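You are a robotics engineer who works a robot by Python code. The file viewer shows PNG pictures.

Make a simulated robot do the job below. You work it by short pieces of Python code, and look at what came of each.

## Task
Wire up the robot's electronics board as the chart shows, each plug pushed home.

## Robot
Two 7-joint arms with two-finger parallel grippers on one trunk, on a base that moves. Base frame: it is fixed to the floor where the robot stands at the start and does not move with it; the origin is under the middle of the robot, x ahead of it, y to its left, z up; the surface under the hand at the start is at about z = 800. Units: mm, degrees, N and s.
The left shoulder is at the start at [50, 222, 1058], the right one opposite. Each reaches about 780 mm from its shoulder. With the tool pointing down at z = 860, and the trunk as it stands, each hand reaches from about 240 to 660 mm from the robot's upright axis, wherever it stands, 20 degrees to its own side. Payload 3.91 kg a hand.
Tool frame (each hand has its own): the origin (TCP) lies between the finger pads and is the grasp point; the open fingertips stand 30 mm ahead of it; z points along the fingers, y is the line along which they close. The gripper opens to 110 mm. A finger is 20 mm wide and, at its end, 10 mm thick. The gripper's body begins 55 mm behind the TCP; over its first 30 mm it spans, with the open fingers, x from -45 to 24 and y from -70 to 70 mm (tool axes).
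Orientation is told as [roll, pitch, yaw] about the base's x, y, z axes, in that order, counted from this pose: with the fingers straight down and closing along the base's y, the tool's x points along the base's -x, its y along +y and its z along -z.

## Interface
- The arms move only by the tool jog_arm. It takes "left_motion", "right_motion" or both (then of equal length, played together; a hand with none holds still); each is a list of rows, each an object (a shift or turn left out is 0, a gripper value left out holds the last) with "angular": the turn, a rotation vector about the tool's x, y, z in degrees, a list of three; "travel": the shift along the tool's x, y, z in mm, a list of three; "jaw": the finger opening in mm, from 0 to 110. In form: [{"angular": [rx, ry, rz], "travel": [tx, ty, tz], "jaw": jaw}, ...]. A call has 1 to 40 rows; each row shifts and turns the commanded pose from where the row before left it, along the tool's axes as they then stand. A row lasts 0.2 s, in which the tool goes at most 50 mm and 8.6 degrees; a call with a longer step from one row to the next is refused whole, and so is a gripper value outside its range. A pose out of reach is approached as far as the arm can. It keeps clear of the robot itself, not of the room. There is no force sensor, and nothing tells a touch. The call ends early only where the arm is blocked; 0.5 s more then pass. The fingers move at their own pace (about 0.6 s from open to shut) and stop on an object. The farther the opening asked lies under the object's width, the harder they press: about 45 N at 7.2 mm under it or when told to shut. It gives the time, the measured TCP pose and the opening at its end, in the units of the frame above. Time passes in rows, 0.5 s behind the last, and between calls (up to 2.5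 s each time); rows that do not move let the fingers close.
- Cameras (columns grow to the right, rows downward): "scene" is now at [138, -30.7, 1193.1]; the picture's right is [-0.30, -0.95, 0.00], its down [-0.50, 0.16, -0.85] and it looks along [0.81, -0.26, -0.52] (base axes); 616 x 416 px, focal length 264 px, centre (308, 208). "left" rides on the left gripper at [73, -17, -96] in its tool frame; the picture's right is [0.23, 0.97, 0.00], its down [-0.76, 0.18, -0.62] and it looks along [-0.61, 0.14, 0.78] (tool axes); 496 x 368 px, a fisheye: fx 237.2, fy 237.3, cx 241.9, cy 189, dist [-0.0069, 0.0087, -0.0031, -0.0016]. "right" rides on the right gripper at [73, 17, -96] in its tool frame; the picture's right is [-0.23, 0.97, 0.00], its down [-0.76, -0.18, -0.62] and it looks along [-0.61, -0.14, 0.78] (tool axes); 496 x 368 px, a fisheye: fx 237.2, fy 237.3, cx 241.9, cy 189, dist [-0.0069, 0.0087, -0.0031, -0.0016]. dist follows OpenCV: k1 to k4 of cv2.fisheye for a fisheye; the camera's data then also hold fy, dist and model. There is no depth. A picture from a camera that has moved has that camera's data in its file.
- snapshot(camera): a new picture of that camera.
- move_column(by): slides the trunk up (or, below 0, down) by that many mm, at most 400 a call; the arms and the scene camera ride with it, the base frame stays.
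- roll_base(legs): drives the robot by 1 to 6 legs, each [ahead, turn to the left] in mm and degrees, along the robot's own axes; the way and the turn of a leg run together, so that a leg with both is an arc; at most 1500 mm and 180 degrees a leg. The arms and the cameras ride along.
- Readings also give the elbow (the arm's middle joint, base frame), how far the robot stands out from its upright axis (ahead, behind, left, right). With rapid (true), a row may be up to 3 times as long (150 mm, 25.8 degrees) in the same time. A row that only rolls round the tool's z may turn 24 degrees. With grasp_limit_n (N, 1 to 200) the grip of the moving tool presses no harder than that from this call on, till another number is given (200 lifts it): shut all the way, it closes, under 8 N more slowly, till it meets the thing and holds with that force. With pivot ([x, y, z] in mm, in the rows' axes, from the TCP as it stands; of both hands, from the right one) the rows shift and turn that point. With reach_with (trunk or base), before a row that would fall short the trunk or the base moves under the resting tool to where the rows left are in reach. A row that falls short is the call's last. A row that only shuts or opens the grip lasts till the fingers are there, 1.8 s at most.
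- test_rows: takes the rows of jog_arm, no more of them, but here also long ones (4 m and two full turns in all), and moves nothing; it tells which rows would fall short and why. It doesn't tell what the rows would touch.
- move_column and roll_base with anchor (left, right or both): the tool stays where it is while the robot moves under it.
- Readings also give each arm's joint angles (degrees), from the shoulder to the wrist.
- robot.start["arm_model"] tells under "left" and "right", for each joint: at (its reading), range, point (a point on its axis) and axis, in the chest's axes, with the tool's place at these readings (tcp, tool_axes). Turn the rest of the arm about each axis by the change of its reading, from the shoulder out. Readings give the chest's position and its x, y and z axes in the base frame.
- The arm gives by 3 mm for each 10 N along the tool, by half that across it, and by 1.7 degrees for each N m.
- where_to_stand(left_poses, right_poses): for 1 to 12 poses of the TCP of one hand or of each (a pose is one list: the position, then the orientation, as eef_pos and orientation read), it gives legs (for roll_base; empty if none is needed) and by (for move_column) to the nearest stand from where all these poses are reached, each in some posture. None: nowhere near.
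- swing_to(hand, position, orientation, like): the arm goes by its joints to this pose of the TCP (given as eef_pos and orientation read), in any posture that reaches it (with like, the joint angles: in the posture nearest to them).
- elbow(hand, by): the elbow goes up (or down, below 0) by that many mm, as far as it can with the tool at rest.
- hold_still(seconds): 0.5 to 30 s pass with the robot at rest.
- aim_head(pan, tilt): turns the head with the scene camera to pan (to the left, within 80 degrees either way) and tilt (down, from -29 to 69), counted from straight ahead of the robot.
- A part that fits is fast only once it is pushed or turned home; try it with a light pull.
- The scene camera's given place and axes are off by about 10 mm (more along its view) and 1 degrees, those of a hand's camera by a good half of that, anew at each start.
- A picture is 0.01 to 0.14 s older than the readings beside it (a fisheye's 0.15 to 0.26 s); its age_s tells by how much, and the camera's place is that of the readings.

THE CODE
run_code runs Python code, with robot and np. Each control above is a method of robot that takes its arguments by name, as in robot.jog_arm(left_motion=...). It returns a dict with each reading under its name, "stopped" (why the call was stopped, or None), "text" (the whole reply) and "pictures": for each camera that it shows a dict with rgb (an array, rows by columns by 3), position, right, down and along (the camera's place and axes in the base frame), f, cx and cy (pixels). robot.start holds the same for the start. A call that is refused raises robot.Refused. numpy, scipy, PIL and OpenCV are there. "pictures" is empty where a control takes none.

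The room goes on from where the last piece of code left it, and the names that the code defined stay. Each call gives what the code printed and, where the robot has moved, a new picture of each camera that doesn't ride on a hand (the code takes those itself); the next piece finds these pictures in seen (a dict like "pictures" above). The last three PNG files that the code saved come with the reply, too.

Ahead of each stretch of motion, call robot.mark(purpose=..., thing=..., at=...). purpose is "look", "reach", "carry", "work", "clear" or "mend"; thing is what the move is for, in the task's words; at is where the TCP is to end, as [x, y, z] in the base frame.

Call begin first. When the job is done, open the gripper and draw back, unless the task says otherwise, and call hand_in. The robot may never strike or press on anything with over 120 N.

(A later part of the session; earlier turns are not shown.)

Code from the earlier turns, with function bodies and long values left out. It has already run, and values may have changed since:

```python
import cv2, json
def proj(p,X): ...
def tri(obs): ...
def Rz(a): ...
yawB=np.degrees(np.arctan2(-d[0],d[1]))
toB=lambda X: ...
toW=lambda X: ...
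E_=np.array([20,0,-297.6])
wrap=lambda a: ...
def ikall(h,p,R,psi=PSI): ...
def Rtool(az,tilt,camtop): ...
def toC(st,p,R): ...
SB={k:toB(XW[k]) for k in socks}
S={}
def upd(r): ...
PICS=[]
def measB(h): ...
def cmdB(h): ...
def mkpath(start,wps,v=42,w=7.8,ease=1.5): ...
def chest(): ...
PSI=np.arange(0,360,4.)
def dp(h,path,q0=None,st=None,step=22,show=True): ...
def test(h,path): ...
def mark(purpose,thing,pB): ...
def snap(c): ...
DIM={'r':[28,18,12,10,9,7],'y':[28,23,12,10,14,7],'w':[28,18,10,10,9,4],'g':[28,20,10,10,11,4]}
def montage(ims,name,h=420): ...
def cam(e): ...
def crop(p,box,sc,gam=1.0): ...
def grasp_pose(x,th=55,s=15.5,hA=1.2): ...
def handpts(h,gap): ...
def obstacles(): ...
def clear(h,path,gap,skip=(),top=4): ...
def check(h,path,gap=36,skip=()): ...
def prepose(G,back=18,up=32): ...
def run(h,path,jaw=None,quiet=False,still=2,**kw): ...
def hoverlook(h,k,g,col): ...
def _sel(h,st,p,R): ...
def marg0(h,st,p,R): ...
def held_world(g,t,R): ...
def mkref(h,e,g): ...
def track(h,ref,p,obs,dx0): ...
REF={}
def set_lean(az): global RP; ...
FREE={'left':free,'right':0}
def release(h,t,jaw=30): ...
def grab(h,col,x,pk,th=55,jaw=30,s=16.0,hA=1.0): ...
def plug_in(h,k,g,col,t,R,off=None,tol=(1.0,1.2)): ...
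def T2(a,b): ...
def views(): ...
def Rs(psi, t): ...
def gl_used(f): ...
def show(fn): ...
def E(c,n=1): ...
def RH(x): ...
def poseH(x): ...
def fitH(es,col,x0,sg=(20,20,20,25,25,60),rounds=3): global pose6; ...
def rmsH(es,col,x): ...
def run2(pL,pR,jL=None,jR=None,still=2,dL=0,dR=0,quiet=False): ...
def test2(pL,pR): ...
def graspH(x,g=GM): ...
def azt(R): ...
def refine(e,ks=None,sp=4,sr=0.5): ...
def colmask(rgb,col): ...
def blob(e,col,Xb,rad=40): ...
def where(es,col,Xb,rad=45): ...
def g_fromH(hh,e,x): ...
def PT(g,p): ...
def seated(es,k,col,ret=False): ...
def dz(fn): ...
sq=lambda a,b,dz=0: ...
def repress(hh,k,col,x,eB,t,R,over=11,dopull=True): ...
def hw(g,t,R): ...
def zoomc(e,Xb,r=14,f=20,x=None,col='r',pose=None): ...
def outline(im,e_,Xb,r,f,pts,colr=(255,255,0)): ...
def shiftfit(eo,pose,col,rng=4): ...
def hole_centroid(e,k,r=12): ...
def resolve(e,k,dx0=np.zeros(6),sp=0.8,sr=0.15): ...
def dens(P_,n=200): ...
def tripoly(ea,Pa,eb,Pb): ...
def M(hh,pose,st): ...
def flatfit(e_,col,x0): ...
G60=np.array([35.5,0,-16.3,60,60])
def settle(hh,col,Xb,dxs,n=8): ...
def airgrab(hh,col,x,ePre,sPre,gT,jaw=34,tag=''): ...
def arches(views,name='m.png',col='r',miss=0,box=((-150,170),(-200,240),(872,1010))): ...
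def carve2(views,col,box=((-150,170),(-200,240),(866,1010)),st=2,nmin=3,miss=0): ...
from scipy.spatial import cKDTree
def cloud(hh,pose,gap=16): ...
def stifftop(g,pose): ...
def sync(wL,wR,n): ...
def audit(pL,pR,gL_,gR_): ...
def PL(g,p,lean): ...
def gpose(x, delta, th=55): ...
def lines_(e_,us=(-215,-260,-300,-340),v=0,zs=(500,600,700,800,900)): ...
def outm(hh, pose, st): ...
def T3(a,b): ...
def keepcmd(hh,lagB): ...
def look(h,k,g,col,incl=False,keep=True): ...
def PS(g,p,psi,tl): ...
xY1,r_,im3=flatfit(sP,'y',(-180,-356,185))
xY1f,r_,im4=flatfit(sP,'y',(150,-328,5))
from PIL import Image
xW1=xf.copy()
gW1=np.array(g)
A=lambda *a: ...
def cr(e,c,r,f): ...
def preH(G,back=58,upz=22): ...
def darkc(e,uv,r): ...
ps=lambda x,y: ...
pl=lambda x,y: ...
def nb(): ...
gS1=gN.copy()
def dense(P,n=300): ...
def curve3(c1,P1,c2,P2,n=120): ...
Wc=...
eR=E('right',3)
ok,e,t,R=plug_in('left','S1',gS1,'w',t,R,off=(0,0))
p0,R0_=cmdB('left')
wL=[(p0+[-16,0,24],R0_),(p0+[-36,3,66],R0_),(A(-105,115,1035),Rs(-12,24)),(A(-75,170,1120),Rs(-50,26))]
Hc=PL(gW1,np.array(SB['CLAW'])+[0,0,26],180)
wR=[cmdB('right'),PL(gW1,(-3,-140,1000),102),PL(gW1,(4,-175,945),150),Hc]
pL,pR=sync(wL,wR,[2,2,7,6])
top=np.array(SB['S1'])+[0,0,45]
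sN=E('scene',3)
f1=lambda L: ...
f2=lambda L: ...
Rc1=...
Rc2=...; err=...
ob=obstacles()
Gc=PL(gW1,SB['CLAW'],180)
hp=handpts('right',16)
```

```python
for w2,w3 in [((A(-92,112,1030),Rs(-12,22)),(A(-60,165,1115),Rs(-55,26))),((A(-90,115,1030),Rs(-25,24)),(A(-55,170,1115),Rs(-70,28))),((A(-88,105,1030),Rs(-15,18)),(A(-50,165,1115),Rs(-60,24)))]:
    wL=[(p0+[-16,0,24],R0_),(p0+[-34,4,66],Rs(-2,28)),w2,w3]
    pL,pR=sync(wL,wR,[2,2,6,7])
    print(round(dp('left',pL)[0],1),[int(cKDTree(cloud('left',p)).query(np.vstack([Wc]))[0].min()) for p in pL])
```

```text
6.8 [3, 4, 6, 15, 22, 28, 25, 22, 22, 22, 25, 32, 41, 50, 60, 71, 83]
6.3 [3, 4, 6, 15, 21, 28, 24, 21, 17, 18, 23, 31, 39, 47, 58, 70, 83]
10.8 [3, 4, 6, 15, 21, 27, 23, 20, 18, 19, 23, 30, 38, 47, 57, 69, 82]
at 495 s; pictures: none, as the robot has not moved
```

```python
mark('clear','white cable plug in S1',p0+[-16,0,24])
release('left',t,26)
p0,R0_=cmdB('left')
wL=[(p0+[-16,0,24],R0_),(p0+[-34,4,66],Rs(-2,28)),(A(-90,105,1030),Rs(-15,18)),(A(-50,165,1115),Rs(-60,24))]
Hc=PL(gW1,np.array(SB['CLAW'])+[0,0,24],180); Hc=(Hc[0]+[0,0,1],Hc[1])
wR=[cmdB('right'),PL(gW1,(-3,-138,1003),100),PL(gW1,(2,-172,950),148),Hc]
pL,pR=sync(wL,wR,[2,2,7,7])
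tx=test2(pL,pR); print(tx)
if tx.startswith('every'):
    mark('carry','white cable plug to CLAW servo',Hc[0])
    run2(pL,pR)
    set_lean(180)
    e,t,R,ti=hoverlook('right','CLAW',gW1,'w')
```

```text
every row is in reach
left at [ -51.   165.5 1117.7] err [-1.   0.5  2.7] [-0.2 -0.2 -0.1] gap 25.8 q [116, 61, -102, 122, 106, -68, 0]
right at [  23.2 -190.6  897.1] err [ 1.4 -1.2 -2.3] [ 0.   0.2 -0.2] gap 15.6 q [76, 17, -97, 42, 106, -107, -154]
Traceback (most recent call last):
  File "code276", line 13, in <module>
    e,t,R,ti=hoverlook('right','CLAW',gW1,'w')
             ~~~~~~~~~^^^^^^^^^^^^^^^^^^^^^^^^
  File "code61", line 7, in hoverlook
    e,t,R,ti=look(h,k,g,col,incl=True); print('  seen',list(e['obs']))
             ~~~~^^^^^^^^^^^^^^^^^^^^^
  File "code225", line 6, in look
    if incl: REF[h]=(k,mkref(h,e,g))
                       ~~~~~^^^^^^^
  File "code81", line 33, in mkref
    f=hp(q,1.0); G=np.hypot(cv2.Sobel(f,cv2.CV_32F,1,0),cv2.Sobel(f,cv2.CV_32F,0,1)).sum(2).ravel()
TypeError: 'dict' object is not callable
at 501 s; pictures: scene
```

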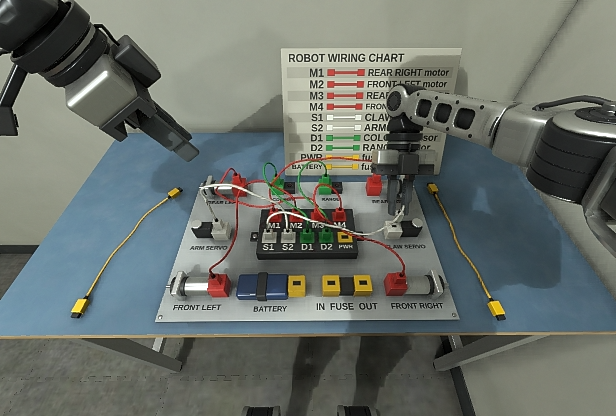

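```python
import dis, types, gc
def gl(code):
    s={i.argval for i in dis.get_instructions(code) if i.opname=='LOAD_GLOBAL'}
    for c in code.co_consts:
        if isinstance(c,types.CodeType): s|=gl(c)
    return s
mine=set('hp ob f1 f2 ps pl top H A cr nb off st X d o a b c res un ub vn vb dense cs cl err pose tg tp pts best m qs wps G P0 Pp path g x sd ims r_ us ul s1 s2 l1 l2 s4 s5 e5 im p R t e ti ok c0 wL wR pL pR Hc Gc p0 nm k v w2 w3 tx d_ i_ P_ darkc curve3 preH xa x0 x2 x_ s_ e_ pg pk r rms xf hh f yaw Xn Xb_ Xs Xp eR eP sP sN gN gL_ gR_'.split())
use={}
for n_,fn in list(globals().items()):
    fl=[]
    if isinstance(fn,types.FunctionType): fl=[fn]
    elif isinstance(fn,type) and fn.__module__ not in ('builtins',) and n_=='View': fl=[q_ for q_ in vars(fn).values() if isinstance(q_,types.FunctionType)]
    for q_ in fl:
        if q_.__code__.co_filename.startswith('code') and int(q_.__code__.co_filename[4:])<245:
            for z_ in gl(q_.__code__)&mine: use.setdefault(z_,[]).append(n_)
print(use)
print([o_.__code__.co_filename for o_ in gc.get_objects() if isinstance(o_,types.FunctionType) and o_.__name__=='hp'])
dz(mkref)
```

```text
{'hp': ['mkref', 'track']}
[]
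mkref: cam e call1 =>q, q; 'rgb' [] .shape None 2 binary_slice unpack_sequence2 =>H, W; np .mgrid 0 H build_slice2 0 W build_slice2 build_tuple2 [] unpack_sequence2 =>vv, uu; np .c_ uu .ravel call0 0.5 + vv .ravel call0 0.5 + build_tuple2 [] =>uv; ray q, uv call2 Rz yawB call1 @ =>d; toB q 'position' [] call1 =>o; ZB o 2 [] - np .minimum d None None build_slice2 2 build_tuple2 [] -1e-06 call2 / =>tt, o; d, tt None None build_slice2 None build_tuple2 [] * + =>X; np .abs X None None build_slice2 0 build_tuple2 [] call1 186 compare_op(<) np .abs X None None build_slice2 1 build_tuple2 [] call1 277 compare_op(<) & =>good; 10000.0 tt, good unary_invert store_subscr np .zeros len tt call1 bool call2 =>bad; np .full len tt call1 10000.0 call2 =>bt; scene_boxes call0 get_iter for_iter(to L4) unpack_sequence3 =>lo; =>hi; =>gd; np .errstate 'ignore' ('divide',) call1 before_with ; np .array lo call1 o - d / =>a; np .array hi call1 o - d / =>b; None None None call2 ; np .minimum a b call2 .max 1 call1 =>t0; np .maximum a b call2 .min 1 call1 =>t1; t0 t1 compare_op(<) t0 0 compare_op(>) & =>hit; gd to_bool pop_jump_if_false(to L3) np .where hit t0 tt compare_op(<) & t0 tt call3 =>tt; jump_backward(to L1) np .where hit t0 bt compare_op(<) & t0 bt call3 =>bt; jump_backward(to L1) end_for ; binary_dilation bt, tt compare_op(<) .reshape H, W call2 3 ('iterations',) call2 =>bad; tt .reshape H, W call2 =>D; minimum_filter D 5 call2 =>Dm; np .where D Dm - 0.08 Dm * compare_op(>) Dm D call3 =>D; o, d D .reshape -1 1 call2 * + =>X; intool h, q call2 =>m; uv proj m gr_pose g call1 0 [] call2 0 [] - =>lim; D .ravel call0 330 compare_op(<) bad .ravel call0 unary_invert & np .hypot uv None None build_slice2 0 build_tuple2 [] q 'cx' [] - uv None None build_slice2 1 build_tuple2 [] q 'cy' [] - call2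 235 compare_op(<) & uv None None build_slice2 1 build_tuple2 [] 6 compare_op(>) & uv None None build_slice2 1 build_tuple2 [] 195 compare_op(<) & lim None None build_slice2 1 build_tuple2 [] -30 compare_op(<) np .abs lim None None build_slice2 0 build_tuple2 [] call1 48 compare_op(>) | & =>ok; hp q 1.0 call2 =>f; np .hypot cv2 .Sobel f cv2 .CV_32F 1 0 call4 cv2 .Sobel f cv2 .CV_32F 0 1 call4 call2 .sum 2 call1 .ravel call0 =>G; np .where ok call1 0 [] =>i; i np .argsort G i [] unary_negative call1 None 2500 binary_slice [] =>i; dict e toW X i [] call1 uv i [] (2.2, 1.0) get_iter s_ swap2 build_map0 swap2 get_iter for_iter(to L6) =>s_; s_ hp q s_ call2 .reshape -1 3 call2 i [] map_add2 jump_backward(to L5) end_for ; swap2 =>s_; ('e', 'X', 'uv', 'F') call4 RET; push_exc_info with_except_start to_bool pop_jump_if_true(to L7) reraise2 ; pop_except ; ; jump_backward_no_interrupt(to L2) copy3 pop_except reraise1 swap2 ; swap2 =>s_; reraise0
at 501 s; pictures: none, as the robot has not moved
```

```python
dz(track)
for c_x in track.__code__.co_consts:
    if isinstance(c_x,types.CodeType):
        print([ (i.opname,i.argval) for i in dis.get_instructions(c_x) if i.opname.startswith('LOAD') or 'BINARY' in i.opname])
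k_,ref_=REF['left']
print(k_,{s_:(F_.std(0),F_.mean(0),np.abs(F_).max()) for s_,F_ in ref_['F'].items()})
```

```text
track: intool h p call2 =>m; list obs call1 store_deref(ks) ks to_bool pop_jump_if_false(to L3) toW np .array ks get_iter j swap2 build_list0 swap2 get_iter for_iter(to L2) =>j; SB j [] list_append2 jump_backward(to L1) end_for ; swap2 =>j; call1 call1 jump_forward(to L4) None store_deref(W) np .array list obs .values call0 call1 call1 store_deref(uvo) np .array dx0 float call2 =>d; np .array 0.8 build_list1 3 * 0.12 build_list1 3 * + call1 store_deref(pri) (2.2, 1.0) get_iter for_iter(to L13) =>s_; hp p s_ call2 store_deref(F) ref 'F' [] s_ [] store_deref(F0) np .sqrt F0 2 ** .mean call0 call1 store_deref(sc) F F0 h p ref sc build_tuple6 <code object res at 0x7fc12e289080, file "code81", line 41> make_function set_function_attribute(closure) =>res; W dx0 h ks p pri uvo build_tuple7 <code object oth at 0x7fc12e2b47b0, file "code81", line 44> make_function set_function_attribute(closure) =>oth; range 10 call1 get_iter for_iter(to L12) =>it; res d call1 =>r, oth; d call1 =>r2; np .array 0.1 build_list1 3 * 0.03 build_list1 3 * + call1 =>st; np .stack range 6 call1 get_iter i swap2 build_list0 swap2 get_iter for_iter(to L8) =>i, res; d np .eye 6 call1 i [] st, i [] * + call1 r - st, i [] / list_append2 jump_backward(to L7) end_for ; swap2 =>i; -1 call2 =>J; np .stack range 6 call1 get_iter i swap2 build_list0 swap2 get_iter for_iter(to L10) =>i, oth; d np .eye 6 call1 i [] st, i [] * + call1 r2 - st, i [] / list_append2 jump_backward(to L9) end_for ; swap2 =>i; -1 call2 =>J2; 1 1 r 2 ** .mean 1 call1 0.12249999999999998 / + 2 ** / None None build_slice2 None build_tuple2 [] np .ones 3 call1 * 0.15 * =>w; J .reshape -1 6 call2 =>Jf; w .ravel call0 =>wf; np .linalg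 .solve Jf .T Jf wf None None build_slice2 None build_tuple2 [] * @ J2 .T J2 @ + Jf .T wf r .ravel call0 * @ J2 .T r2 @ + call2 unary_negative =>dd; d dd += =>d; np .abs dd st / call1 .max call0 0.1 compare_op(bool(<)) pop_jump_if_true(to L11) jump_backward(to L6) ; jump_backward(to L5) end_for ; jump_backward(to L5) end_for ; d float np .sqrt r 2 ** .mean 1 call1 call1 0.45 compare_op(<) .mean call0 call1 build_tuple2 RET; swap2 ; swap2 =>j; reraise0 swap2 ; swap2 =>i; reraise0 swap2 ; swap2 =>i; reraise0

[('LOAD_GLOBAL', 'proj'), ('LOAD_GLOBAL', 'adj'), ('LOAD_DEREF', 'p'), ('LOAD_GLOBAL', 'DX'), ('LOAD_DEREF', 'h'), ('BINARY_SUBSCR', None), ('LOAD_FAST', 'd'), ('BINARY_OP', 0), ('LOAD_DEREF', 'ref'), ('LOAD_CONST', 'X'), ('BINARY_SUBSCR', None), ('LOAD_CONST', 0.5), ('BINARY_OP', 10), ('LOAD_GLOBAL', 'np'), ('LOAD_ATTR', 'stack'), ('LOAD_GLOBAL', 'range'), ('LOAD_CONST', 3), ('LOAD_FAST_AND_CLEAR', 'c'), ('LOAD_GLOBAL', 'map_coordinates'), ('LOAD_DEREF', 'F'), ('LOAD_CONST', Ellipsis), ('LOAD_FAST', 'c'), ('BINARY_SUBSCR', None), ('LOAD_FAST', 'uv'), ('LOAD_CONST', None), ('LOAD_CONST', None), ('LOAD_CONST', 1), ('BINARY_SUBSCR', None), ('LOAD_FAST', 'uv'), ('LOAD_CONST', None), ('LOAD_CONST', None), ('LOAD_CONST', 0), ('BINARY_SUBSCR', None), ('LOAD_CONST', 1), ('LOAD_CONST', 'nearest'), ('LOAD_CONST', ('order', 'mode')), ('LOAD_CONST', 1), ('LOAD_DEREF', 'F0'), ('BINARY_OP', 10), ('LOAD_DEREF', 'sc'), ('BINARY_OP', 11)]
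[('LOAD_GLOBAL', 'np'), ('LOAD_ATTR', 'r_'), ('LOAD_FAST', 'd'), ('LOAD_DEREF', 'dx0'), ('BINARY_OP', 10), ('LOAD_DEREF', 'pri'), ('BINARY_OP', 11), ('LOAD_DEREF', 'ks'), ('LOAD_GLOBAL', 'proj'), ('LOAD_GLOBAL', 'adj'), ('LOAD_DEREF', 'p'), ('LOAD_GLOBAL', 'DX'), ('LOAD_DEREF', 'h'), ('BINARY_SUBSCR', None), ('LOAD_FAST', 'd'), ('BINARY_OP', 0), ('LOAD_DEREF', 'W'), ('LOAD_DEREF', 'uvo'), ('BINARY_OP', 10), ('LOAD_CONST', 0.2), ('BINARY_OP', 11), ('LOAD_ATTR', 'ravel'), ('BINARY_SUBSCR', None), ('BINARY_SUBSCR', None)]
S1 {2.2: (array([0.18722478, 0.1629239 , 0.18278387], dtype=float32), array([0.08884812, 0.06750216, 0.08110237], dtype=float32), np.float32(0.6609776)), 1.0: (array([0.25950834, 0.23798425, 0.24269256], dtype=float32), array([0.04985716, 0.04103185, 0.04854139], dtype=float32), np.float32(0.938848))}
at 501 s; pictures: none, as the robot has not moved
```

```python
from scipy.ndimage import gaussian_filter
rgb_=ref_['e']['p']['rgb'].astype(np.float32); iu=(ref_['uv']-0.5).astype(int)
out=[]
for cc in (1,4,5,8,10,12,15,16,20,25,30):
    L_=np.log(rgb_+cc)
    for s_ in (1.0,2.2):
        for big in (3,3.5,4,5,6,6.6,7,8,8.8,9,10,11,12):
            F_=(cv2.GaussianBlur(L_,(0,0),s_)-cv2.GaussianBlur(L_,(0,0),big))[iu[:,1],iu[:,0]]
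            out.append((s_,float(np.sqrt(((F_-ref_['F'][s_])**2).mean())),cc,big))
for s_ in (1.0,2.2): print(sorted(o_ for o_ in out if o_[0]==s_)[:3])
```

```text
[(1.0, 0.0, 12, 3.5), (1.0, 0.007996353320777416, 10, 3.5), (1.0, 0.010869697667658329, 15, 3.5)]
[(2.2, 0.005750048905611038, 15, 8), (2.2, 0.00608989130705595, 12, 8), (2.2, 0.007739824242889881, 16, 8)]
at 501 s; pictures: none, as the robot has not moved
```

```python
def hp(q,s):
    L=np.log(q['rgb'].astype(np.float32)+12)
    return cv2.GaussianBlur(L,(0,0),s)-cv2.GaussianBlur(L,(0,0),3.5*s)
print(np.abs(hp(ref_['e']['p'],2.2)[iu[:,1],iu[:,0]]-ref_['F'][2.2]).max())
print(len(PICS),[ (p_['cam'],list(p_['obs'])) for p_ in PICS[-2:]])
set_lean(180)
e,t,R,ti=hoverlook('right','CLAW',gW1,'w')
sN=E('scene',3); refine(sN,['PWR','IN','BAT','OUT','CLAW'])
pose=held_world(gW1,t,R); Xp=toB(pose[0])
Image.fromarray(np.hstack([zoomc(sN,Xp,25,10,pose=pose,col='w'),zoomc(sN,Xp,25,10)])).save('m.png')
```

```text
0.0
161 [('left', ['PWR']), ('right', ['IN', 'CLAW'])]
 tip [ 0.79  0.37 12.95] rot [ 0.   0.2 -0.3] n 2 trk -1 lag [ 1.   0.2 -3.3]
  seen ['IN', 'CLAW']
refine ['IN', 'BAT', 'OUT', 'CLAW'] [ 0.22 -0.5   0.61 -0.06 -0.    0.05] rms px 0.03
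at 501 s; pictures: a.png, m.png
```

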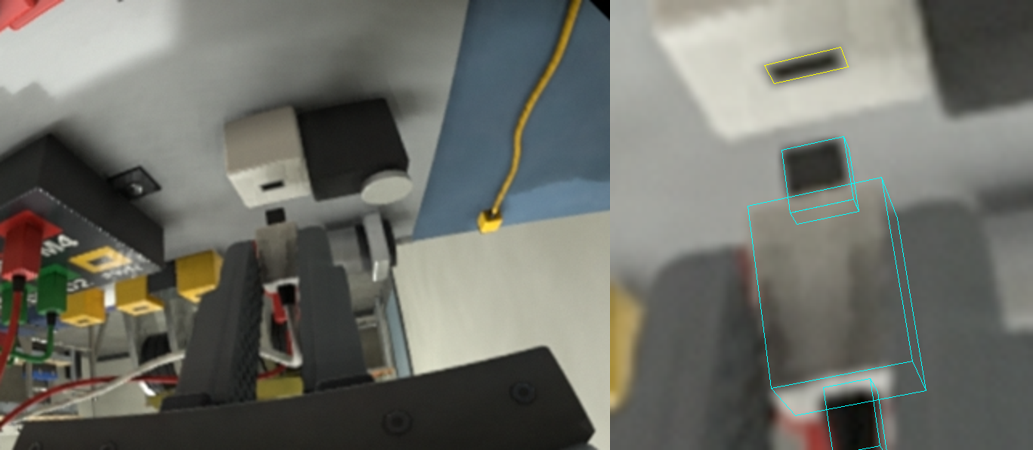

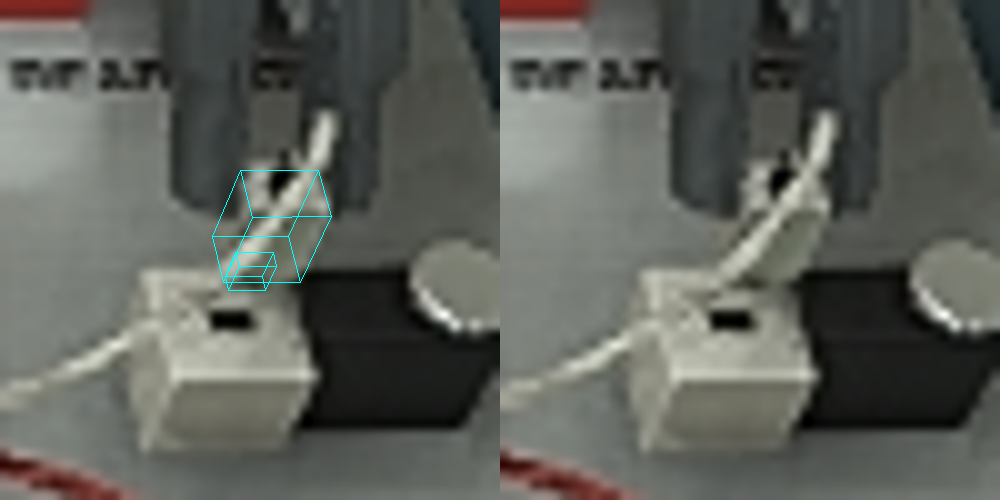

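```python
ok,e,t,R=plug_in('right','CLAW',gW1,'w',t,R,off=(0,0))
```

```text
tip [ 0.24 -2.8   3.32] rot [-0.1 -0.4  0.3] n 1 trk 0.49 lag [ 0.9 -2.4 -2.2]
 tip [-0.36  0.37  1.55] rot [ 0.  -0.4  0.3] n 1 trk 0.54 lag [ 0.5 -2.1 -3.2]
 tip [-1.35  1.01 -1.61] rot [-0.  -0.1  0.2] n 1 trk 0.76 lag [-0.5 -1.2 -0.4]
 tip [-0.93  0.   -9.02] rot [-0.4  0.1  0.3] n 1 trk 0.72 lag [ 0.1 -1.9  4.5]
 tip [-0.85  0.09 -9.1 ] rot [-0.3 -0.4  0.3] n 2 trk 0.75 lag [-0.2 -1.8 -5.4]
 slip -0.12
OK
at 506 s; pictures: scene, a.png
```

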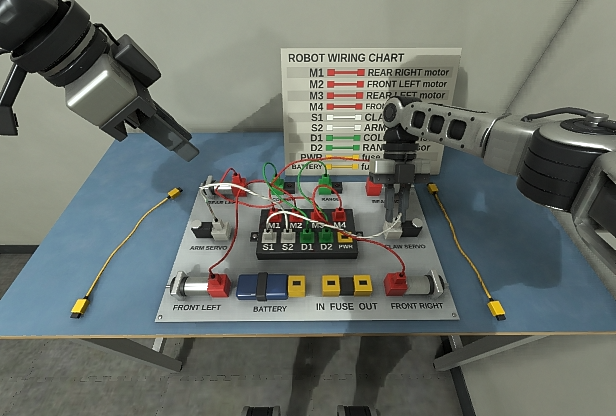

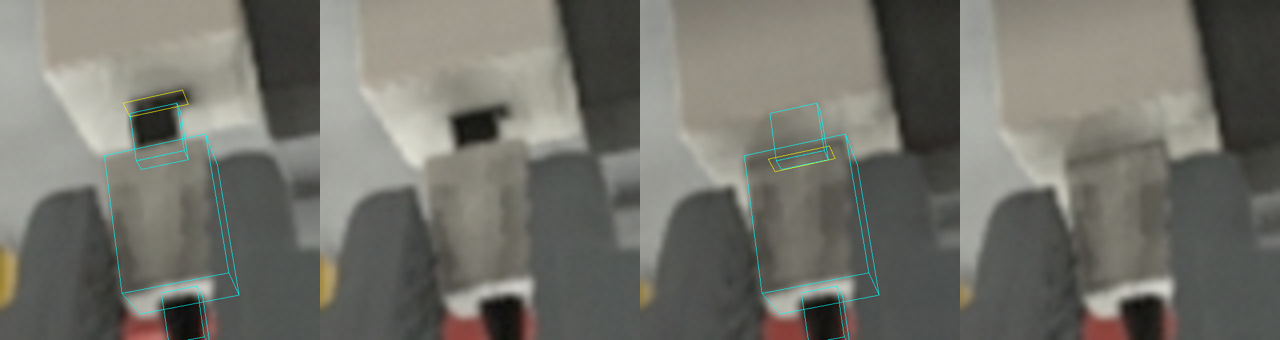

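```python
sN=E('scene',3); refine(sN,['IN','BAT','OUT'])
xa,ra,ia=flatfit(sN,'y',xY1f); xb,rb,ib=flatfit(sN,'y',xY1)
print(xa,ra,xb,rb)
montage([ia[0],ib[0]],'a.png',300)
st=chest()
for x_ in (xa,xb):
    for th in (52,55,60):
        G_=grasp_pose(x_,th,18,1.0)
        print(th,G_[0].round(),M('right',G_,st),M('right',prepose(G_),st),clear('right',[G_],30))
print(DIM['y'])
```

```text
refine ['IN', 'BAT', 'OUT'] [ 0.09  0.    0.18  0.01 -0.02 -0.02] rms px 0.02
[ 147.09008506 -324.71030362    5.55601416] 1.588801124570836 [-178.88659467 -355.14485233  185.27307959] 2.272095973393878
52 [ 112. -328.  829.] -99 -99 [('finger', 'table', 2.0, 0), ('body', 'CLAWm', 19.5, 0), ('finger', 'board', 21.3, 0), ('body', 'board', 22.3, 0)]
55 [ 110. -328.  828.] -99 -99 [('finger', 'table', 2.0, 0), ('body', 'board', 17.6, 0), ('body', 'CLAWm', 19.4, 0), ('finger', 'board', 21.4, 0)]
60 [ 108. -328.  826.] -99 -99 [('finger', 'table', 2.0, 0), ('body', 'board', 9.7, 0), ('body', 'table', 14.2, 0), ('body', 'CLAWm', 19.2, 0)]
52 [-144. -352.  829.] -99 -99 [('finger', 'table', 2.0, 0), ('body', 'FRm', 17.4, 0), ('body', 'board', 22.3, 0), ('body', 'table', 26.8, 0)]
55 [-142. -352.  828.] -99 -99 [('finger', 'table', 2.0, 0), ('body', 'FRm', 17.5, 0), ('body', 'board', 17.6, 0), ('body', 'table', 22.1, 0)]
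60 [-140. -352.  826.] -99 -99 [('finger', 'table', 2.0, 0), ('body', 'board', 9.8, 0), ('body', 'table', 14.2, 0), ('body', 'FRm', 18.0, 0)]
[23, 16.2, 12, 8.8, 13.1, 6.8]
at 506 s; pictures: a.png
```

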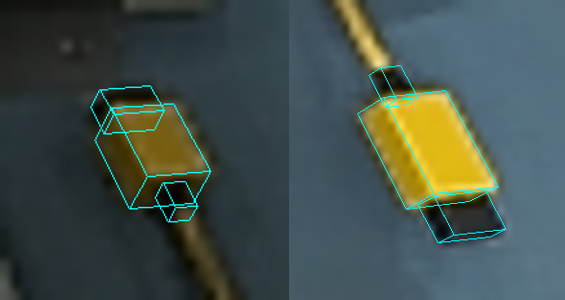

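```python
dz(_sel)
for x_ in (xa,xb):
    G_=grasp_pose(x_,52,18,1.0)
    print(x_.round(), robot.where_to_stand(right_poses=[[*toW(G_[0]),*rpy(Rz(yawB)@G_[1])]])['text'][:200] if 'rpy' in globals() else '')
    for u_ in (-447,-420,-395,-372):
        print('  ',u_,[M('right',G_,(u_,-2,0.5,z_)) for z_ in (1050,1100,1150,1206,1238)])
```

```text
_sel: ikall h build_list1 toC st, p R call3 list_extend1 PSI list_append1 call6 call0 unpack_sequence3 =>Q, m; =>el; len PSI call1 =>N; len m call1 to_bool pop_jump_if_true(to L1) return_const((None, -99)) h 'right' compare_op(bool(==)) pop_jump_if_false(to L2) PSI jump_forward(to L3) 360 PSI - 360 % =>ps_; np .where ps_ 20 compare_op(>=) ps_ 150 compare_op(<=) & el None N build_slice2 2 build_tuple2 [] st 3 [] + 930 compare_op(>) & call1 0 [] =>k; len k call1 to_bool pop_jump_if_true(to L4) return_const((None, -99)) k, m k [] .argmax call0 [] =>j, Q; j [] m, j [] build_tuple2 RET;

[ 147. -325.    6.] 
   -447 [-99, -99, -99, -99, -99]
   -420 [-99, -99, -99, -99, -99]
   -395 [-99, -99, -99, -99, -99]
   -372 [-99, -99, -99, -99, -99]
[-179. -355.  185.] 
   -447 [-99, -99, -99, -99, -99]
   -420 [-99, -99, -99, -99, -99]
   -395 [-99, -99, -99, -99, -99]
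   -372 [-99, -99, -99, -99, -99]
at 506 s; pictures: none, as the robot has not moved
```

```python
print(M('right',grasp_pose(xW1,52,20,1.0),(-374,-1,.35,1204)), M('right',cmdB('right'),chest()))
for x_ in (xa,xb):
    for th in (40,45,52):
        G_=grasp_pose(x_,th,18,1.0)
        print(x_.round(),th,[[M('right',G_,(u_,-2,0.5,z_)) for z_ in (1100,1206)] for u_ in (-560,-520,-480,-447,-400)])
    print(test('right',[G_])[:400])
dz(Rtool)
```

```text
-99 -99
[ 147. -325.    6.] 40 [[-99, -99], [-99, -99], [-99, -99], [-99, -99], [-99, -99]]
[ 147. -325.    6.] 45 [[-99, -99], [-99, -99], [-99, -99], [-99, -99], [-99, -99]]
[ 147. -325.    6.] 52 [[-99, -99], [-99, -99], [-99, -99], [-99, -99], [-99, -99]]
every row is in reach
[-179. -355.  185.] 40 [[-99, -99], [-99, -99], [-99, -99], [-99, -99], [-99, -99]]
[-179. -355.  185.] 45 [[-99, -99], [-99, -99], [-99, -99], [-99, -99], [-99, -99]]
[-179. -355.  185.] 52 [[-99, -99], [-99, -99], [-99, -99], [-99, -99], [-99, -99]]
every row is in reach
Rtool: camtop to_bool pop_jump_if_false(to L1) Rz az 180 + call1 Ry tilt call1 @ R0 @ RET; Rz az call1 Ry tilt unary_negative call1 @ R0 @ RET;
at 506 s; pictures: scene
```

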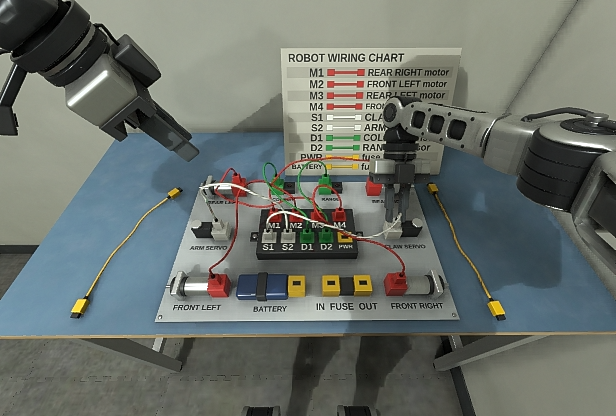

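```python
for fn_ in (ikall,toC,_sel,marg0,dp):
    print(fn_.__name__,fn_.__code__.co_filename,{z_:(type(globals()[z_]).__name__) for z_ in gl(fn_.__code__) if z_ in globals()})
dz(ikall); dz(toC)
```

```text
ikall code9 {'RNG': 'ndarray', 'Ry': 'function', 'R0': 'ndarray', 'F_': 'ndarray', 'wrap': 'function', 'E_': 'ndarray', 'np': 'module'}
toC code9 {'Rz': 'function', 'np': 'module'}
_sel code70 {'PSI': 'ndarray', 'ikall': 'function', 'toC': 'function', 'np': 'module'}
marg0 code70 {'_sel': 'function'}
dp code14 {'PSI': 'ndarray', 'chest': 'function', 'S': 'dict', 'ikall': 'function', 'toC': 'function', 'np': 'module'}
ikall: h 'left' compare_op(bool(==)) pop_jump_if_false(to L1) 1 jump_forward(to L2) -1 =>sg; np .array 50 222.2 sg * 0 build_list3 call1 =>S, p; 190 R None None build_slice2 2 build_tuple2 [] * - S - =>W; np .linalg .norm W call1 =>d; np .linalg .norm E_ call1 =>a; np .linalg .norm F_ call1 =>b, d; d * a, a * - b, b * - 2 a * b * / =>c; abs c call1 1 compare_op(bool(>)) pop_jump_if_false(to L3) np .zeros (0, 7) call1 np .zeros 0 call1 np .zeros (0, 3) call1 build_tuple3 RET; np .degrees np .arccos c call1 np .arctan2 20 297.6 call2 + np .arctan2 20 288.1 call2 + call1 =>q4; Ry q4 unary_negative call1 =>R4; E_ R4 F_ @ + =>w0, w0; np .linalg .norm w0 call1 /= =>w0, W; d / =>w; np .array w0 build_list0 (0, 1, 0) list_extend1 np .cross w0 build_list0 (0, 1, 0) list_extend1 call2 build_list3 call1 .T =>A; np .cross w build_list0 (0, 0, 1.0) list_extend1 call2 =>e1; e1 np .linalg .norm e1 call1 /= =>e1; np .cross w e1 call2 =>e2; np .radians psi call1 =>ps; np .cos ps call1 None None build_slice2 None build_tuple2 [] e1 * np .sin ps call1 None None build_slice2 None build_tuple2 [] e2 * + =>y; np .stack np .tile w len ps call1 1 build_tuple2 call2 y np .cross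 w y call2 build_list3 2 call2 =>B; B A .T @ =>M; np .degrees np .arcsin np .clip M None None build_slice2 1 2 build_tuple3 [] unary_negative -1 1 call3 call1 call1 =>b_; np .degrees np .arctan2 M None None build_slice2 0 2 build_tuple3 [] M None None build_slice2 2 2 build_tuple3 [] call2 call1 =>a_; np .degrees np .arctan2 M None None build_slice2 1 0 build_tuple3 [] M None None build_slice2 1 1 build_tuple3 [] call2 call1 =>c_; np .transpose M R4 @ (0, 2, 1) call2 R R0 .T @ @ =>N; np .degrees np .arccos np .clip N None None build_slice2 2 2 build_tuple3 [] -1 1 call3 call1 call1 =>t; np .degrees np .arctan2 N None None build_slice2 1 2 build_tuple3 [] N None None build_slice2 0 2 build_tuple3 [] call2 call1 =>f; np .degrees np .arctan2 N None None build_slice2 2 1 build_tuple3 [] N None None build_slice2 2 0 build_tuple3 [] unary_negative call2 call1 =>g; build_list0 =>Q; a_ b_ c_ build_tuple3 a_ 180 + 180 b_ - c_ 180 + build_tuple3 build_tuple2 get_iter for_iter(to L7) unpack_sequence3 =>aa; =>bb; =>cc; f t g build_tuple3 f 180 + t unary_negative g 180 + build_tuple3 build_tuple2 get_iter for_iter(to L6) unpack_sequence3 =>ff; =>tt; =>gg; Q .append np .c_ aa unary_negative sg bb * sg cc * np .full len aa call1 q4 call2 sg ff * tt unary_negative sg gg * build_tuple7 [] call1 ; jump_backward(to L5) end_for ; jump_backward(to L4) end_for ; wrap np .vstack Q call1 call1 =>Q; np .tile S M E_ @ + (4, 1) call2 =>el; np .minimum Q RNG None None build_slice2 0 build_tuple2 [] - RNG None None build_slice2 1 build_tuple2 [] Q - call2 =>m; np .minimum m None None build_slice2 3 build_tuple2 [] q4 20 - call2 m None None build_slice2 3 build_tuple2 store_subscr Q m .min 1 call1 el build_tuple3 RET;

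toC: Rz st 2 [] call1 =>M; np .asarray p float call2 st 0 [] st 1 [] st 3 [] build_list3 - M @ M .T R @ build_tuple2 RET;
at 506 s; pictures: none, as the robot has not moved
```

```python
print(E_)
for cand in ([-20,0,-288.1],[20,0,-288.1],[-20,0,-297.6],[20,0,-297.6]):
    F_=np.array(cand,float)
    Q_,m_,el_=ikall('right',*toC(chest(),*measB('right')),PSI)
    dq=np.abs(wrap(Q_-np.array(S['right_joint angles']))).max(1) if len(m_) else [99]
    print(cand,np.round(min(dq),2),M('right',grasp_pose(xW1,52,20,1.0),(-374,-1,.35,1204)))
allg=set()
for n_,fn in list(globals().items()):
    fl=[fn] if isinstance(fn,types.FunctionType) else ([q_ for q_ in vars(fn).values() if isinstance(q_,types.FunctionType)] if n_=='View' else [])
    for q_ in fl:
        if q_.__code__.co_filename.startswith('code') and int(q_.__code__.co_filename[4:])<245: allg|=gl(q_.__code__)
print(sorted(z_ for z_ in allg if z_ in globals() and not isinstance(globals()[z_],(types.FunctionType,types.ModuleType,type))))
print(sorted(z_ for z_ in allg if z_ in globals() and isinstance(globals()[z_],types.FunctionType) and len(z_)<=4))
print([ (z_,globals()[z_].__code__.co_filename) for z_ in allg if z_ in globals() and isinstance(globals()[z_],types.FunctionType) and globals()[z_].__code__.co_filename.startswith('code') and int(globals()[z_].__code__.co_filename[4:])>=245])
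```

```text
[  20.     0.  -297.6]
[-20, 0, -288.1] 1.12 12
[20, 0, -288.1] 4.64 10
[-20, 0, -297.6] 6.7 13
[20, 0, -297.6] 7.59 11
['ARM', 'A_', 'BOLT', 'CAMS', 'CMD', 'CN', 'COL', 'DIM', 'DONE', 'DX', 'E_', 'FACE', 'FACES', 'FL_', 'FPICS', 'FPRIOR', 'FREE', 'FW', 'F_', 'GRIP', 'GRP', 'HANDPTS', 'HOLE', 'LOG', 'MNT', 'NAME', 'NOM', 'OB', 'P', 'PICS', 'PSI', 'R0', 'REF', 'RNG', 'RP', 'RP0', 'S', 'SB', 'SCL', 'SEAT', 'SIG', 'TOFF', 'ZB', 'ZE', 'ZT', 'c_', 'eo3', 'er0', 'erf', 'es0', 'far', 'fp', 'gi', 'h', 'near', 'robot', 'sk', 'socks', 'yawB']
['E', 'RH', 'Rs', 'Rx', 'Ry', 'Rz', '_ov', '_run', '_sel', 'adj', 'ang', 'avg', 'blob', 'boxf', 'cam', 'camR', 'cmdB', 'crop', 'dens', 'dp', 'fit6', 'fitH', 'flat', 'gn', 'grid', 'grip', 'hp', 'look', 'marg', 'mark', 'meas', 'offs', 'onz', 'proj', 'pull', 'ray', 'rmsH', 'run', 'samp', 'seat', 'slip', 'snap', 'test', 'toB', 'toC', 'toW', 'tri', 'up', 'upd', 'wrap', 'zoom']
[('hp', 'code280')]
at 506 s; pictures: none, as the robot has not moved
```

```python
F_=np.array([-20,0,-288.1])
SAFE={z_:globals()[z_] for z_ in allg|{'M','PL','PS','PT','azt','sync','audit','cloud','check','clear','where','settle','refine','zoomc','A'} if z_ in globals() and z_ not in ('RP','S','h','c_','DX','SB','pose6')}
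def guard():
    for z_,v_ in SAFE.items():
        if globals()[z_] is not v_: print('RESTORED',z_); globals()[z_]=v_
xY1f=xa.copy(); xY1=xb.copy()
st=chest()
for x_ in (xa,xb):
    for th in (52,55):
        G_=grasp_pose(x_,th,18,1.0)
        print(th,G_[0].round(),[(M('right',G_,(u_,-2,.5,1206)),M('right',prepose(G_),(u_,-2,.5,1206))) for u_ in (-470,-447,-420)])
top_=(A(30,-110,1283),Rs(100,35)); print('top',M('right',top_,st))
for k_ in ('PWR','OUT','IN','BAT'):
    for hh,g_ in (('right',gW1),('left',G60)):
        print(k_,hh,[[M(hh,PL(g_,np.array(SB[k_])+[0,0,dz_],0),(u_,-2,.5,zc_)) for dz_ in (0,30,80)] for u_,zc_ in ((-447,1206),(-490,1206),(-490,1238),(-520,1206))])
set_lean(180)
```

```text
52 [ 112. -328.  829.] [(59, 57), (58, 52), (52, 46)]
55 [ 110. -328.  828.] [(59, 57), (58, 51), (52, 46)]
52 [-144. -352.  829.] [(18, 16), (20, 18), (21, 19)]
55 [-142. -352.  828.] [(17, 15), (17, 16), (20, 17)]
top 23
PWR right [[23, 19, 15], [31, 27, 23], [35, 31, 25], [37, 33, 29]]
PWR left [[24, 23, 23], [23, 23, 23], [22, 23, 23], [22, 22, 23]]
OUT right [[7, 2, -3], [12, 8, 2], [17, 12, 6], [16, 12, 7]]
OUT left [[15, 14, 13], [18, 17, 16], [19, 18, 17], [19, 18, 18]]
IN right [[14, 10, 4], [19, 15, 10], [23, 19, 13], [23, 19, 14]]
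IN left [[22, 21, 21], [26, 26, 25], [26, 26, 25], [27, 27, 27]]
BAT right [[19, 18, 16], [24, 24, 20], [25, 24, 23], [27, 27, 25]]
BAT left [[19, 15, 11], [24, 21, 17], [29, 25, 19], [29, 26, 22]]
at 506 s; pictures: none, as the robot has not moved
```

```python
G=grasp_pose(xY1f,55,18,1.0); P0=prepose(G)
p0,Rc_=cmdB('right'); p0=p0.copy(); p0[2]=t[2]-FREE['right']-0.5
wps=[(p0+[14,0,22],Rc_),(p0+[27,-5,62],Rs(180,35)),(A(72,-262,985),Rs(182,8)),(A(96,-320,928),Rs(185,-34)),(P0[0]+[0,0,1],P0[1])]
path=mkpath((p0,Rc_),wps,v=34,w=7.5)
print(len(path),dp('right',path)[0],clear('right',path[1:],28),test('right',path)[:100])
print([int(cKDTree(cloud('right',p)).query(Rc1)[0].min()) for p in path])
```

```text
16 12.879292871052556 [('body', 'CLAWm', 25.4, 14), ('finger', 'plugCLAW', 25.8, 0), ('finger', 'RRm', 30.4, 14), ('finger', 'table', 35.0, 14)] every row is in reach
[4, 15, 40, 65, 84, 98, 107, 114, 120, 126, 131, 131, 127, 122, 119, 119]
at 506 s; pictures: scene
```

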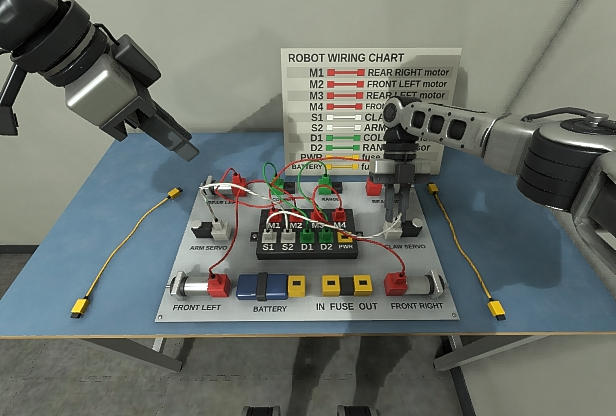

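```python
mark('clear','white cable plug in CLAW servo',p0+[27,-5,62])
release('right',t,26)
set_lean(0)
path=mkpath(cmdB('right'),wps,v=34,w=7.5)
mark('reach','yellow cable plug (for PWR)',P0[0])
run('right',path,30)
pk=snap('right')
xf,rms,ims=flatfit(dict(cam='right',p=pk),'y',xY1f); print(xf,rms)
montage([crop(pk,(170,90,320,240),3),ims[0]],'a.png',450)
sN=E('scene',3); refine(sN,['IN','BAT','OUT'])
print([ (k_,seated([sN],k_,'w')) for k_ in ('CLAW','S1','S2','ARM')])
```

```text
right at [ 105.9 -329.3  858.5] err [ 0.8 -0.5 -2.4] [ 0.1 -0.2 -0.1] gap 29.9 q [51, 61, -84, 91, 4, -26, -99] zc 1205.6
[ 148.36403258 -328.63864153    5.01662654] 1.4800978383561914
refine ['IN', 'BAT', 'OUT'] [ 0.05 -0.01  0.19  0.01  0.    0.04] rms px 0.01
[('CLAW', np.float64(-0.3727230204380852)), ('S1', np.float64(-0.7705356998489167)), ('S2', np.float64(-0.7968662951071793)), ('ARM', np.float64(0.38920696345841255))]
at 510 s; pictures: scene, a.png
```

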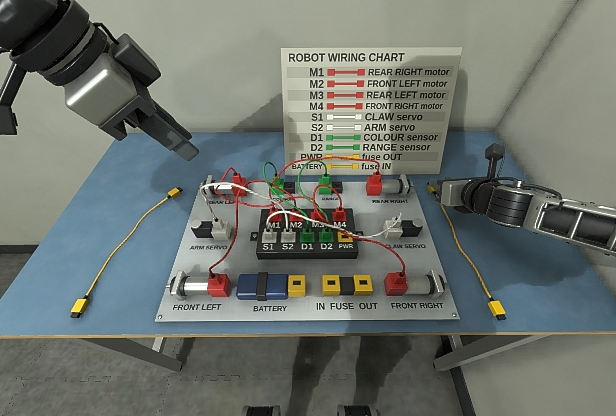

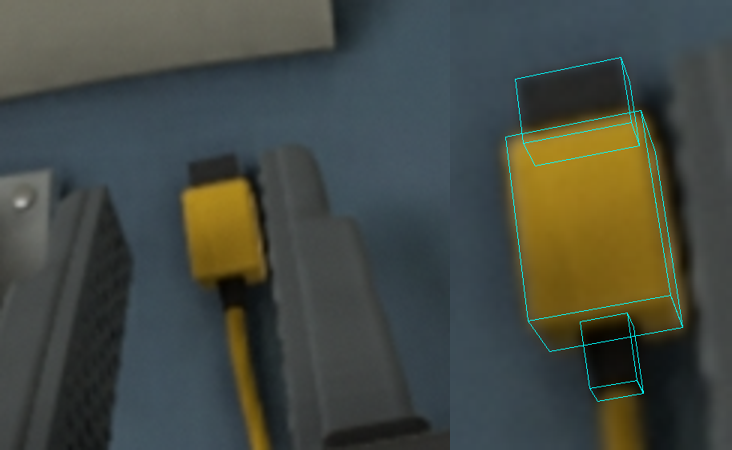

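```python
G=grasp_pose(xf,55,18,1.0)
mark('reach','yellow cable plug (for PWR)',G[0])
g=grab('right','y',xf,pk,55,30,18.0,1.0)
print(g)
```

```text
every row is in reach [('finger', 'table', 2.0, 0), ('body', 'board', 17.6, 0), ('body', 'table', 22.1, 0)]
right at [ 111.5 -329.9  826.9] err [-0.1 -0.5 -3.6] [ 0.   0.4 -0. ] gap 29.9 q [48, 57, -82, 85, 0, -24, -96] zc 1205.6
before [ 36.07  -0.62 -20.32  54.59  54.59] yaw err 0.1
gap 15.9 None
held [ 36.77   0.91 -20.56  54.59  54.59]
[ 36.76549499   0.90501923 -20.55863121  54.58584642  54.58584642]
at 512 s; pictures: scene, a.png
```

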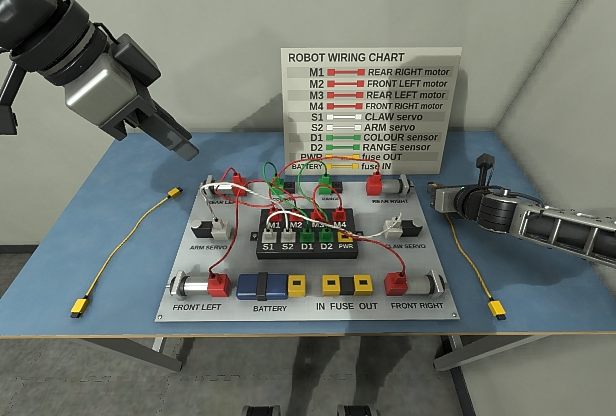

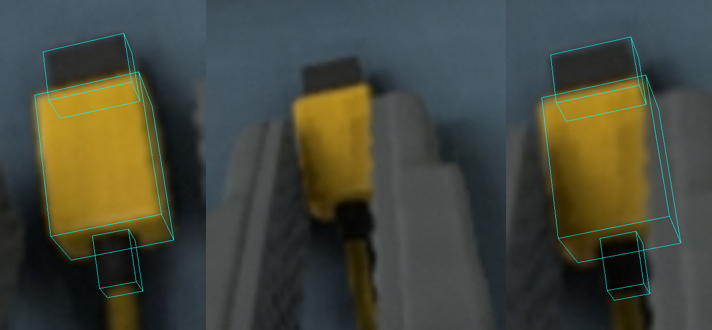

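```python
gY1=np.array(g)
sN=E('scene',4); refine(sN,['IN','BAT','OUT']); lN=E('left',4); refine(lN,['IN','BAT','OUT','PWR'])
Image.fromarray(lN['p']['rgb']).save('l.png')
cl=np.array(proj(cam(lN),toW(A(-30,-50,900)))).ravel().astype(int); print(cl)
Image.fromarray(np.hstack([cr(sN,(330,230),85,6),cr(lN,cl,102,5)])).save('m.png')
```

```text
refine ['IN', 'BAT', 'OUT'] [ 0.04 -0.06  0.11  0.01  0.    0.04] rms px 0.01
refine ['IN', 'BAT', 'OUT', 'PWR'] [-1.34 -0.51  0.52 -0.09 -0.09  0.16] rms px 0.03
[183 116]
at 512 s; pictures: l.png
```

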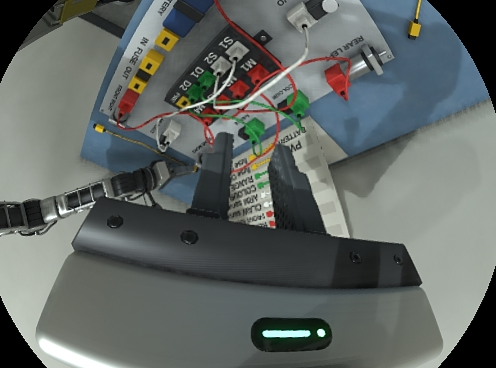

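```python
Image.fromarray(cr(sN,(335,230),80,5)).save('m.png'); Image.fromarray(cr(lN,(190,105),80,5)).save('n.png')
```

```text
at 512 s; pictures: m.png, n.png
```

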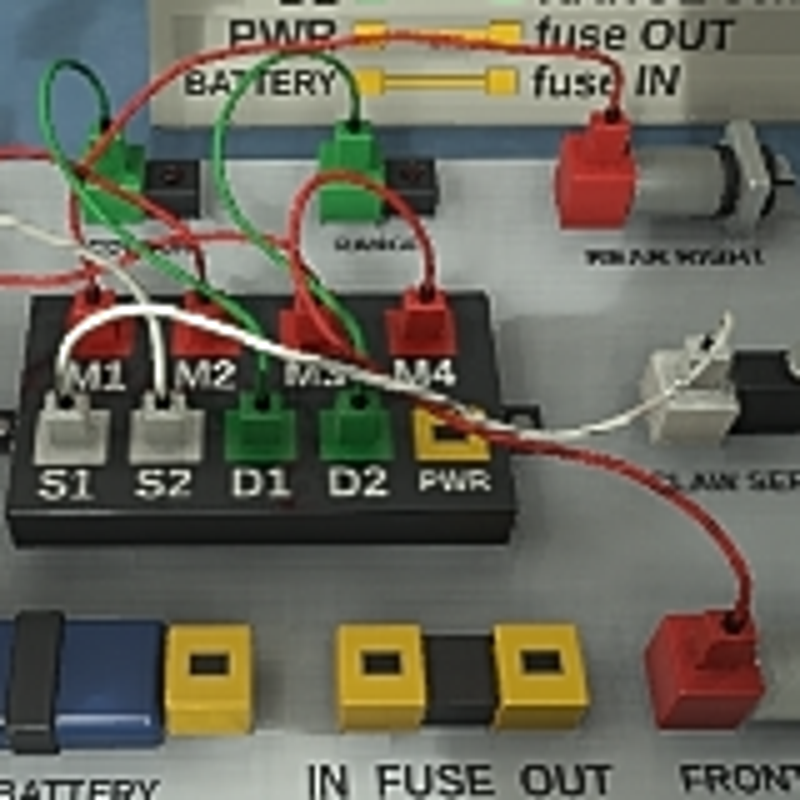

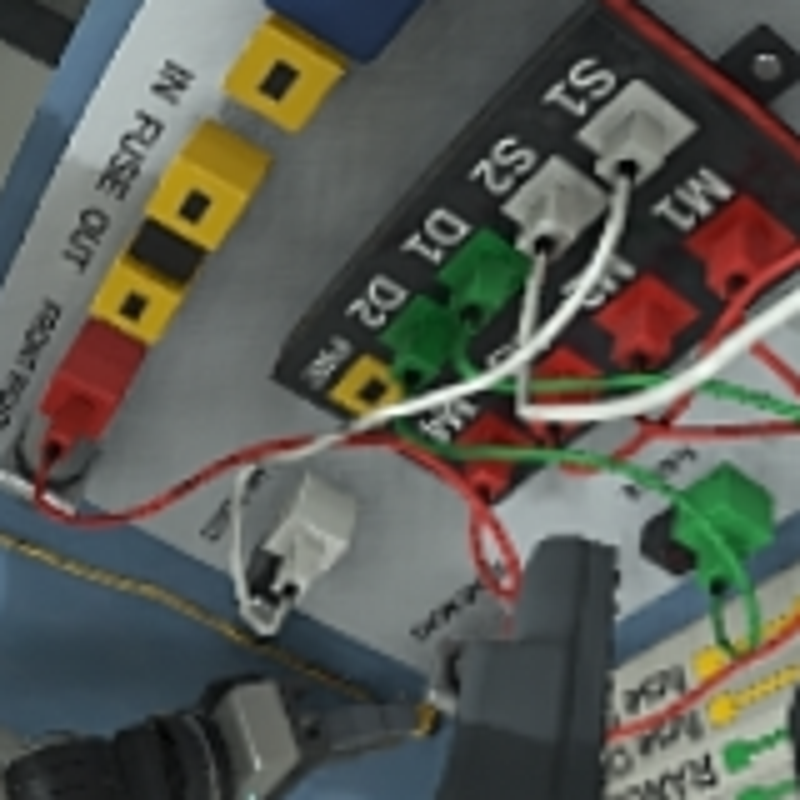

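```python
f1=lambda L:[(255+x/5,150+y/5) for x,y in L]; f2=lambda L:[(110+x/5,25+y/5) for x,y in L]
Wc1,err=curve3(cam(sN),f1([(65,400),(68,350),(100,318),(150,307),(210,322),(290,352),(370,375),(450,405),(520,432),(570,435),(630,415),(685,380),(720,335),(727,316),(708,343)]),cam(lN),f2([(626,168),(620,220),(590,285),(540,340),(470,385),(390,412),(320,440),(260,465),(238,500),(240,570),(255,625),(272,625),(287,595)]))
print(np.c_[Wc1,err][::9].round(0))
Rc2,err=curve3(cam(sN),f1([(428,292),(425,245),(395,205),(345,177),(310,190),(295,245),(312,310),(360,365),(430,410),(500,440),(600,460),(690,500),(740,560),(737,620)]),cam(lN),f2([(487,492),(478,540),(490,585),(508,595),(512,555),(485,500),(440,462),(380,440),(320,438),(250,458),(190,495),(120,520),(60,515),(40,490),(53,450)]))
print(np.c_[Rc2,err][::9].round(0))
Gc2,err=curve3(cam(sN),f1([(358,400),(358,345),(335,300),(290,262),(240,225),(220,170),(232,100),(280,58),(325,55),(352,85),(355,125)]),cam(lN),f2([(413,375),(400,415),(420,442),(480,455),(560,457),(650,480),(715,530),(750,590),(748,645),(725,645),(718,585)]))
print(np.c_[Gc2,err][::12].round(0))
```

```text
[[ -27.   80.  865.    0.]
 [ -23.   76.  889.    1.]
 [ -22.   68.  906.    1.]
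 [ -24.   58.  918.    0.]
 [ -28.   46.  927.    0.]
 [ -34.   33.  934.    1.]
 [ -38.   12.  926.    1.]
 [ -30.  -10.  902.    0.]
 [ -35.  -33.  897.    2.]
 [ -44.  -55.  895.    2.]
 [ -43.  -80.  879.    0.]
 [ -53. -101.  879.    0.]
 [ -53. -125.  880.    1.]
 [ -42. -150.  879.    1.]
 [ -29. -171.  885.    0.]
 [ -12. -184.  893.    2.]]
[[  29.  -73.  864.    1.]
 [  31.  -68.  896.    1.]
 [  32.  -47.  926.    1.]
 [  20.  -21.  940.    1.]
 [   8.  -14.  927.    0.]
 [  -9.  -17.  916.    1.]
 [ -25.  -23.  911.    1.]
 [ -40.  -39.  905.    0.]
 [ -53.  -60.  900.    0.]
 [ -65.  -82.  900.    2.]
 [ -61. -109.  880.    0.]
 [ -69. -132.  883.    1.]
 [ -84. -136.  902.    1.]
 [ -96. -152.  901.    0.]
 [-115. -164.  900.    1.]
 [-129. -166.  879.    1.]]
[[-28. -39. 865.   0.]
 [-20. -38. 890.   1.]
 [  0. -32. 890.   0.]
 [ 19. -23. 884.   0.]
 [ 32.  -4. 890.   1.]
 [ 43.  12. 901.   0.]
 [ 62.  17. 905.   0.]
 [ 85.  15. 910.   1.]
 [102.   6. 920.   1.]
 [123. -16. 914.   1.]
 [138. -39. 895.   1.]
 [133. -45. 875.   0.]]
at 512 s; pictures: none, as the robot has not moved
```

```python
guard()
wps=[(A(106,-330,875),Rs(185,-50)),(A(68,-337,1000),Rs(170,-22)),(A(28,-334,1135),Rs(148,8)),(A(18,-255,1252),Rs(120,26)),(A(20,-115,1285),Rs(100,35))]
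path=mkpath(cmdB('right'),wps,v=30,w=6.5)
ok=check('right',path,16)
print(min(cKDTree(cloud('right',p)).query(cloud('left',cmdB('left')))[0].min() for p in path[-3:]))
if ok:
    mark('carry','yellow cable (PWR to fuse OUT)',path[-1][0])
    run('right',path)
    upd(robot.hold_still(seconds=2.5))
    Image.fromarray(snap('left')['rgb']).save('l.png')
```

```text
24 rows; margin 12 | every row is in reach | [('finger', 'table', 15.9, 0), ('body', 'CLAWm', 21.4, 0), ('finger', 'board', 32.1, 0), ('finger', 'RRm', 33.4, 0)]
244.32992409037166
right at [  20.6 -113.1 1283. ] err [ 0.6  1.9 -2. ] [ 0.2  0.1 -0.1] gap 15.9 q [116, 36, -88, 74, 136, -92, -52] zc 1206.2
at 520 s; pictures: scene, l.png
```

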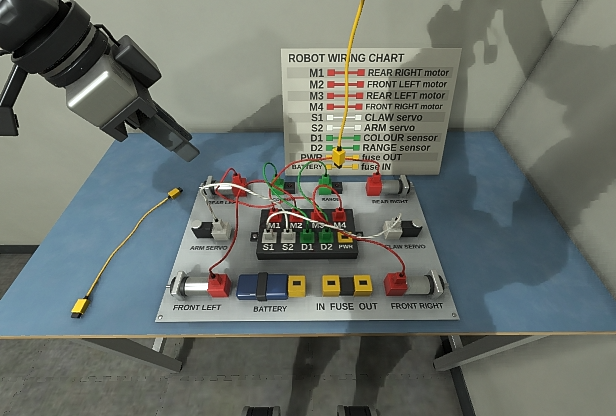

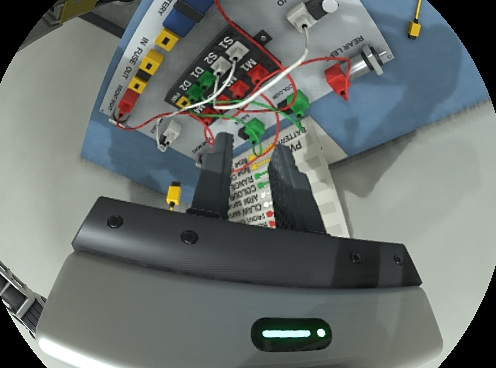

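```python
s1=E('scene',3); refine(s1,['IN','BAT','OUT']); l1=E('left',3); l1['dx']=lN['dx']
X=toB(tri([(cam(s1),(339,157)),(cam(l1),(174,193))])); print(X)
res=[]
for yaw in [-60,-80,-100,-120,-140]:
    x0=np.array([X[0],X[1],X[2]-11.5,0,0,yaw])
    x,sd,_=fitH([s1,l1],'y',x0)
    res.append((x,rmsH([s1,l1],'y',x))); print(x.round(1),np.round(res[-1][1],2))
ims=[np.vstack([zoomc(s1,X,22,6,x,'y'),zoomc(l1,X,22,6,x,'y')]) for x,_ in res]
Image.fromarray(np.hstack(ims)).save('m.png')
```

```text
refine ['IN', 'BAT', 'OUT'] [ 0.06 -0.    0.18  0.01 -0.01 -0.02] rms px 0.02
[  -8.47730747  -49.8680754  1040.60300385]
[  -8.4  -49.7 1032.    -1.9   -0.   -52.3] [3.04 1.49]
[  -9.1  -50.2 1032.    -2.7    2.   -71.4] [3.33 1.88]
[  -9.1  -50.2 1032.    -2.8    2.   -71.4] [3.33 1.88]
[  -8.5  -50.9 1032.    -3.9    0.7 -126.6] [4.07 2.17]
[  -8.5  -50.9 1032.    -3.9    0.7 -126.6] [4.07 2.17]
at 520 s; pictures: m.png
```

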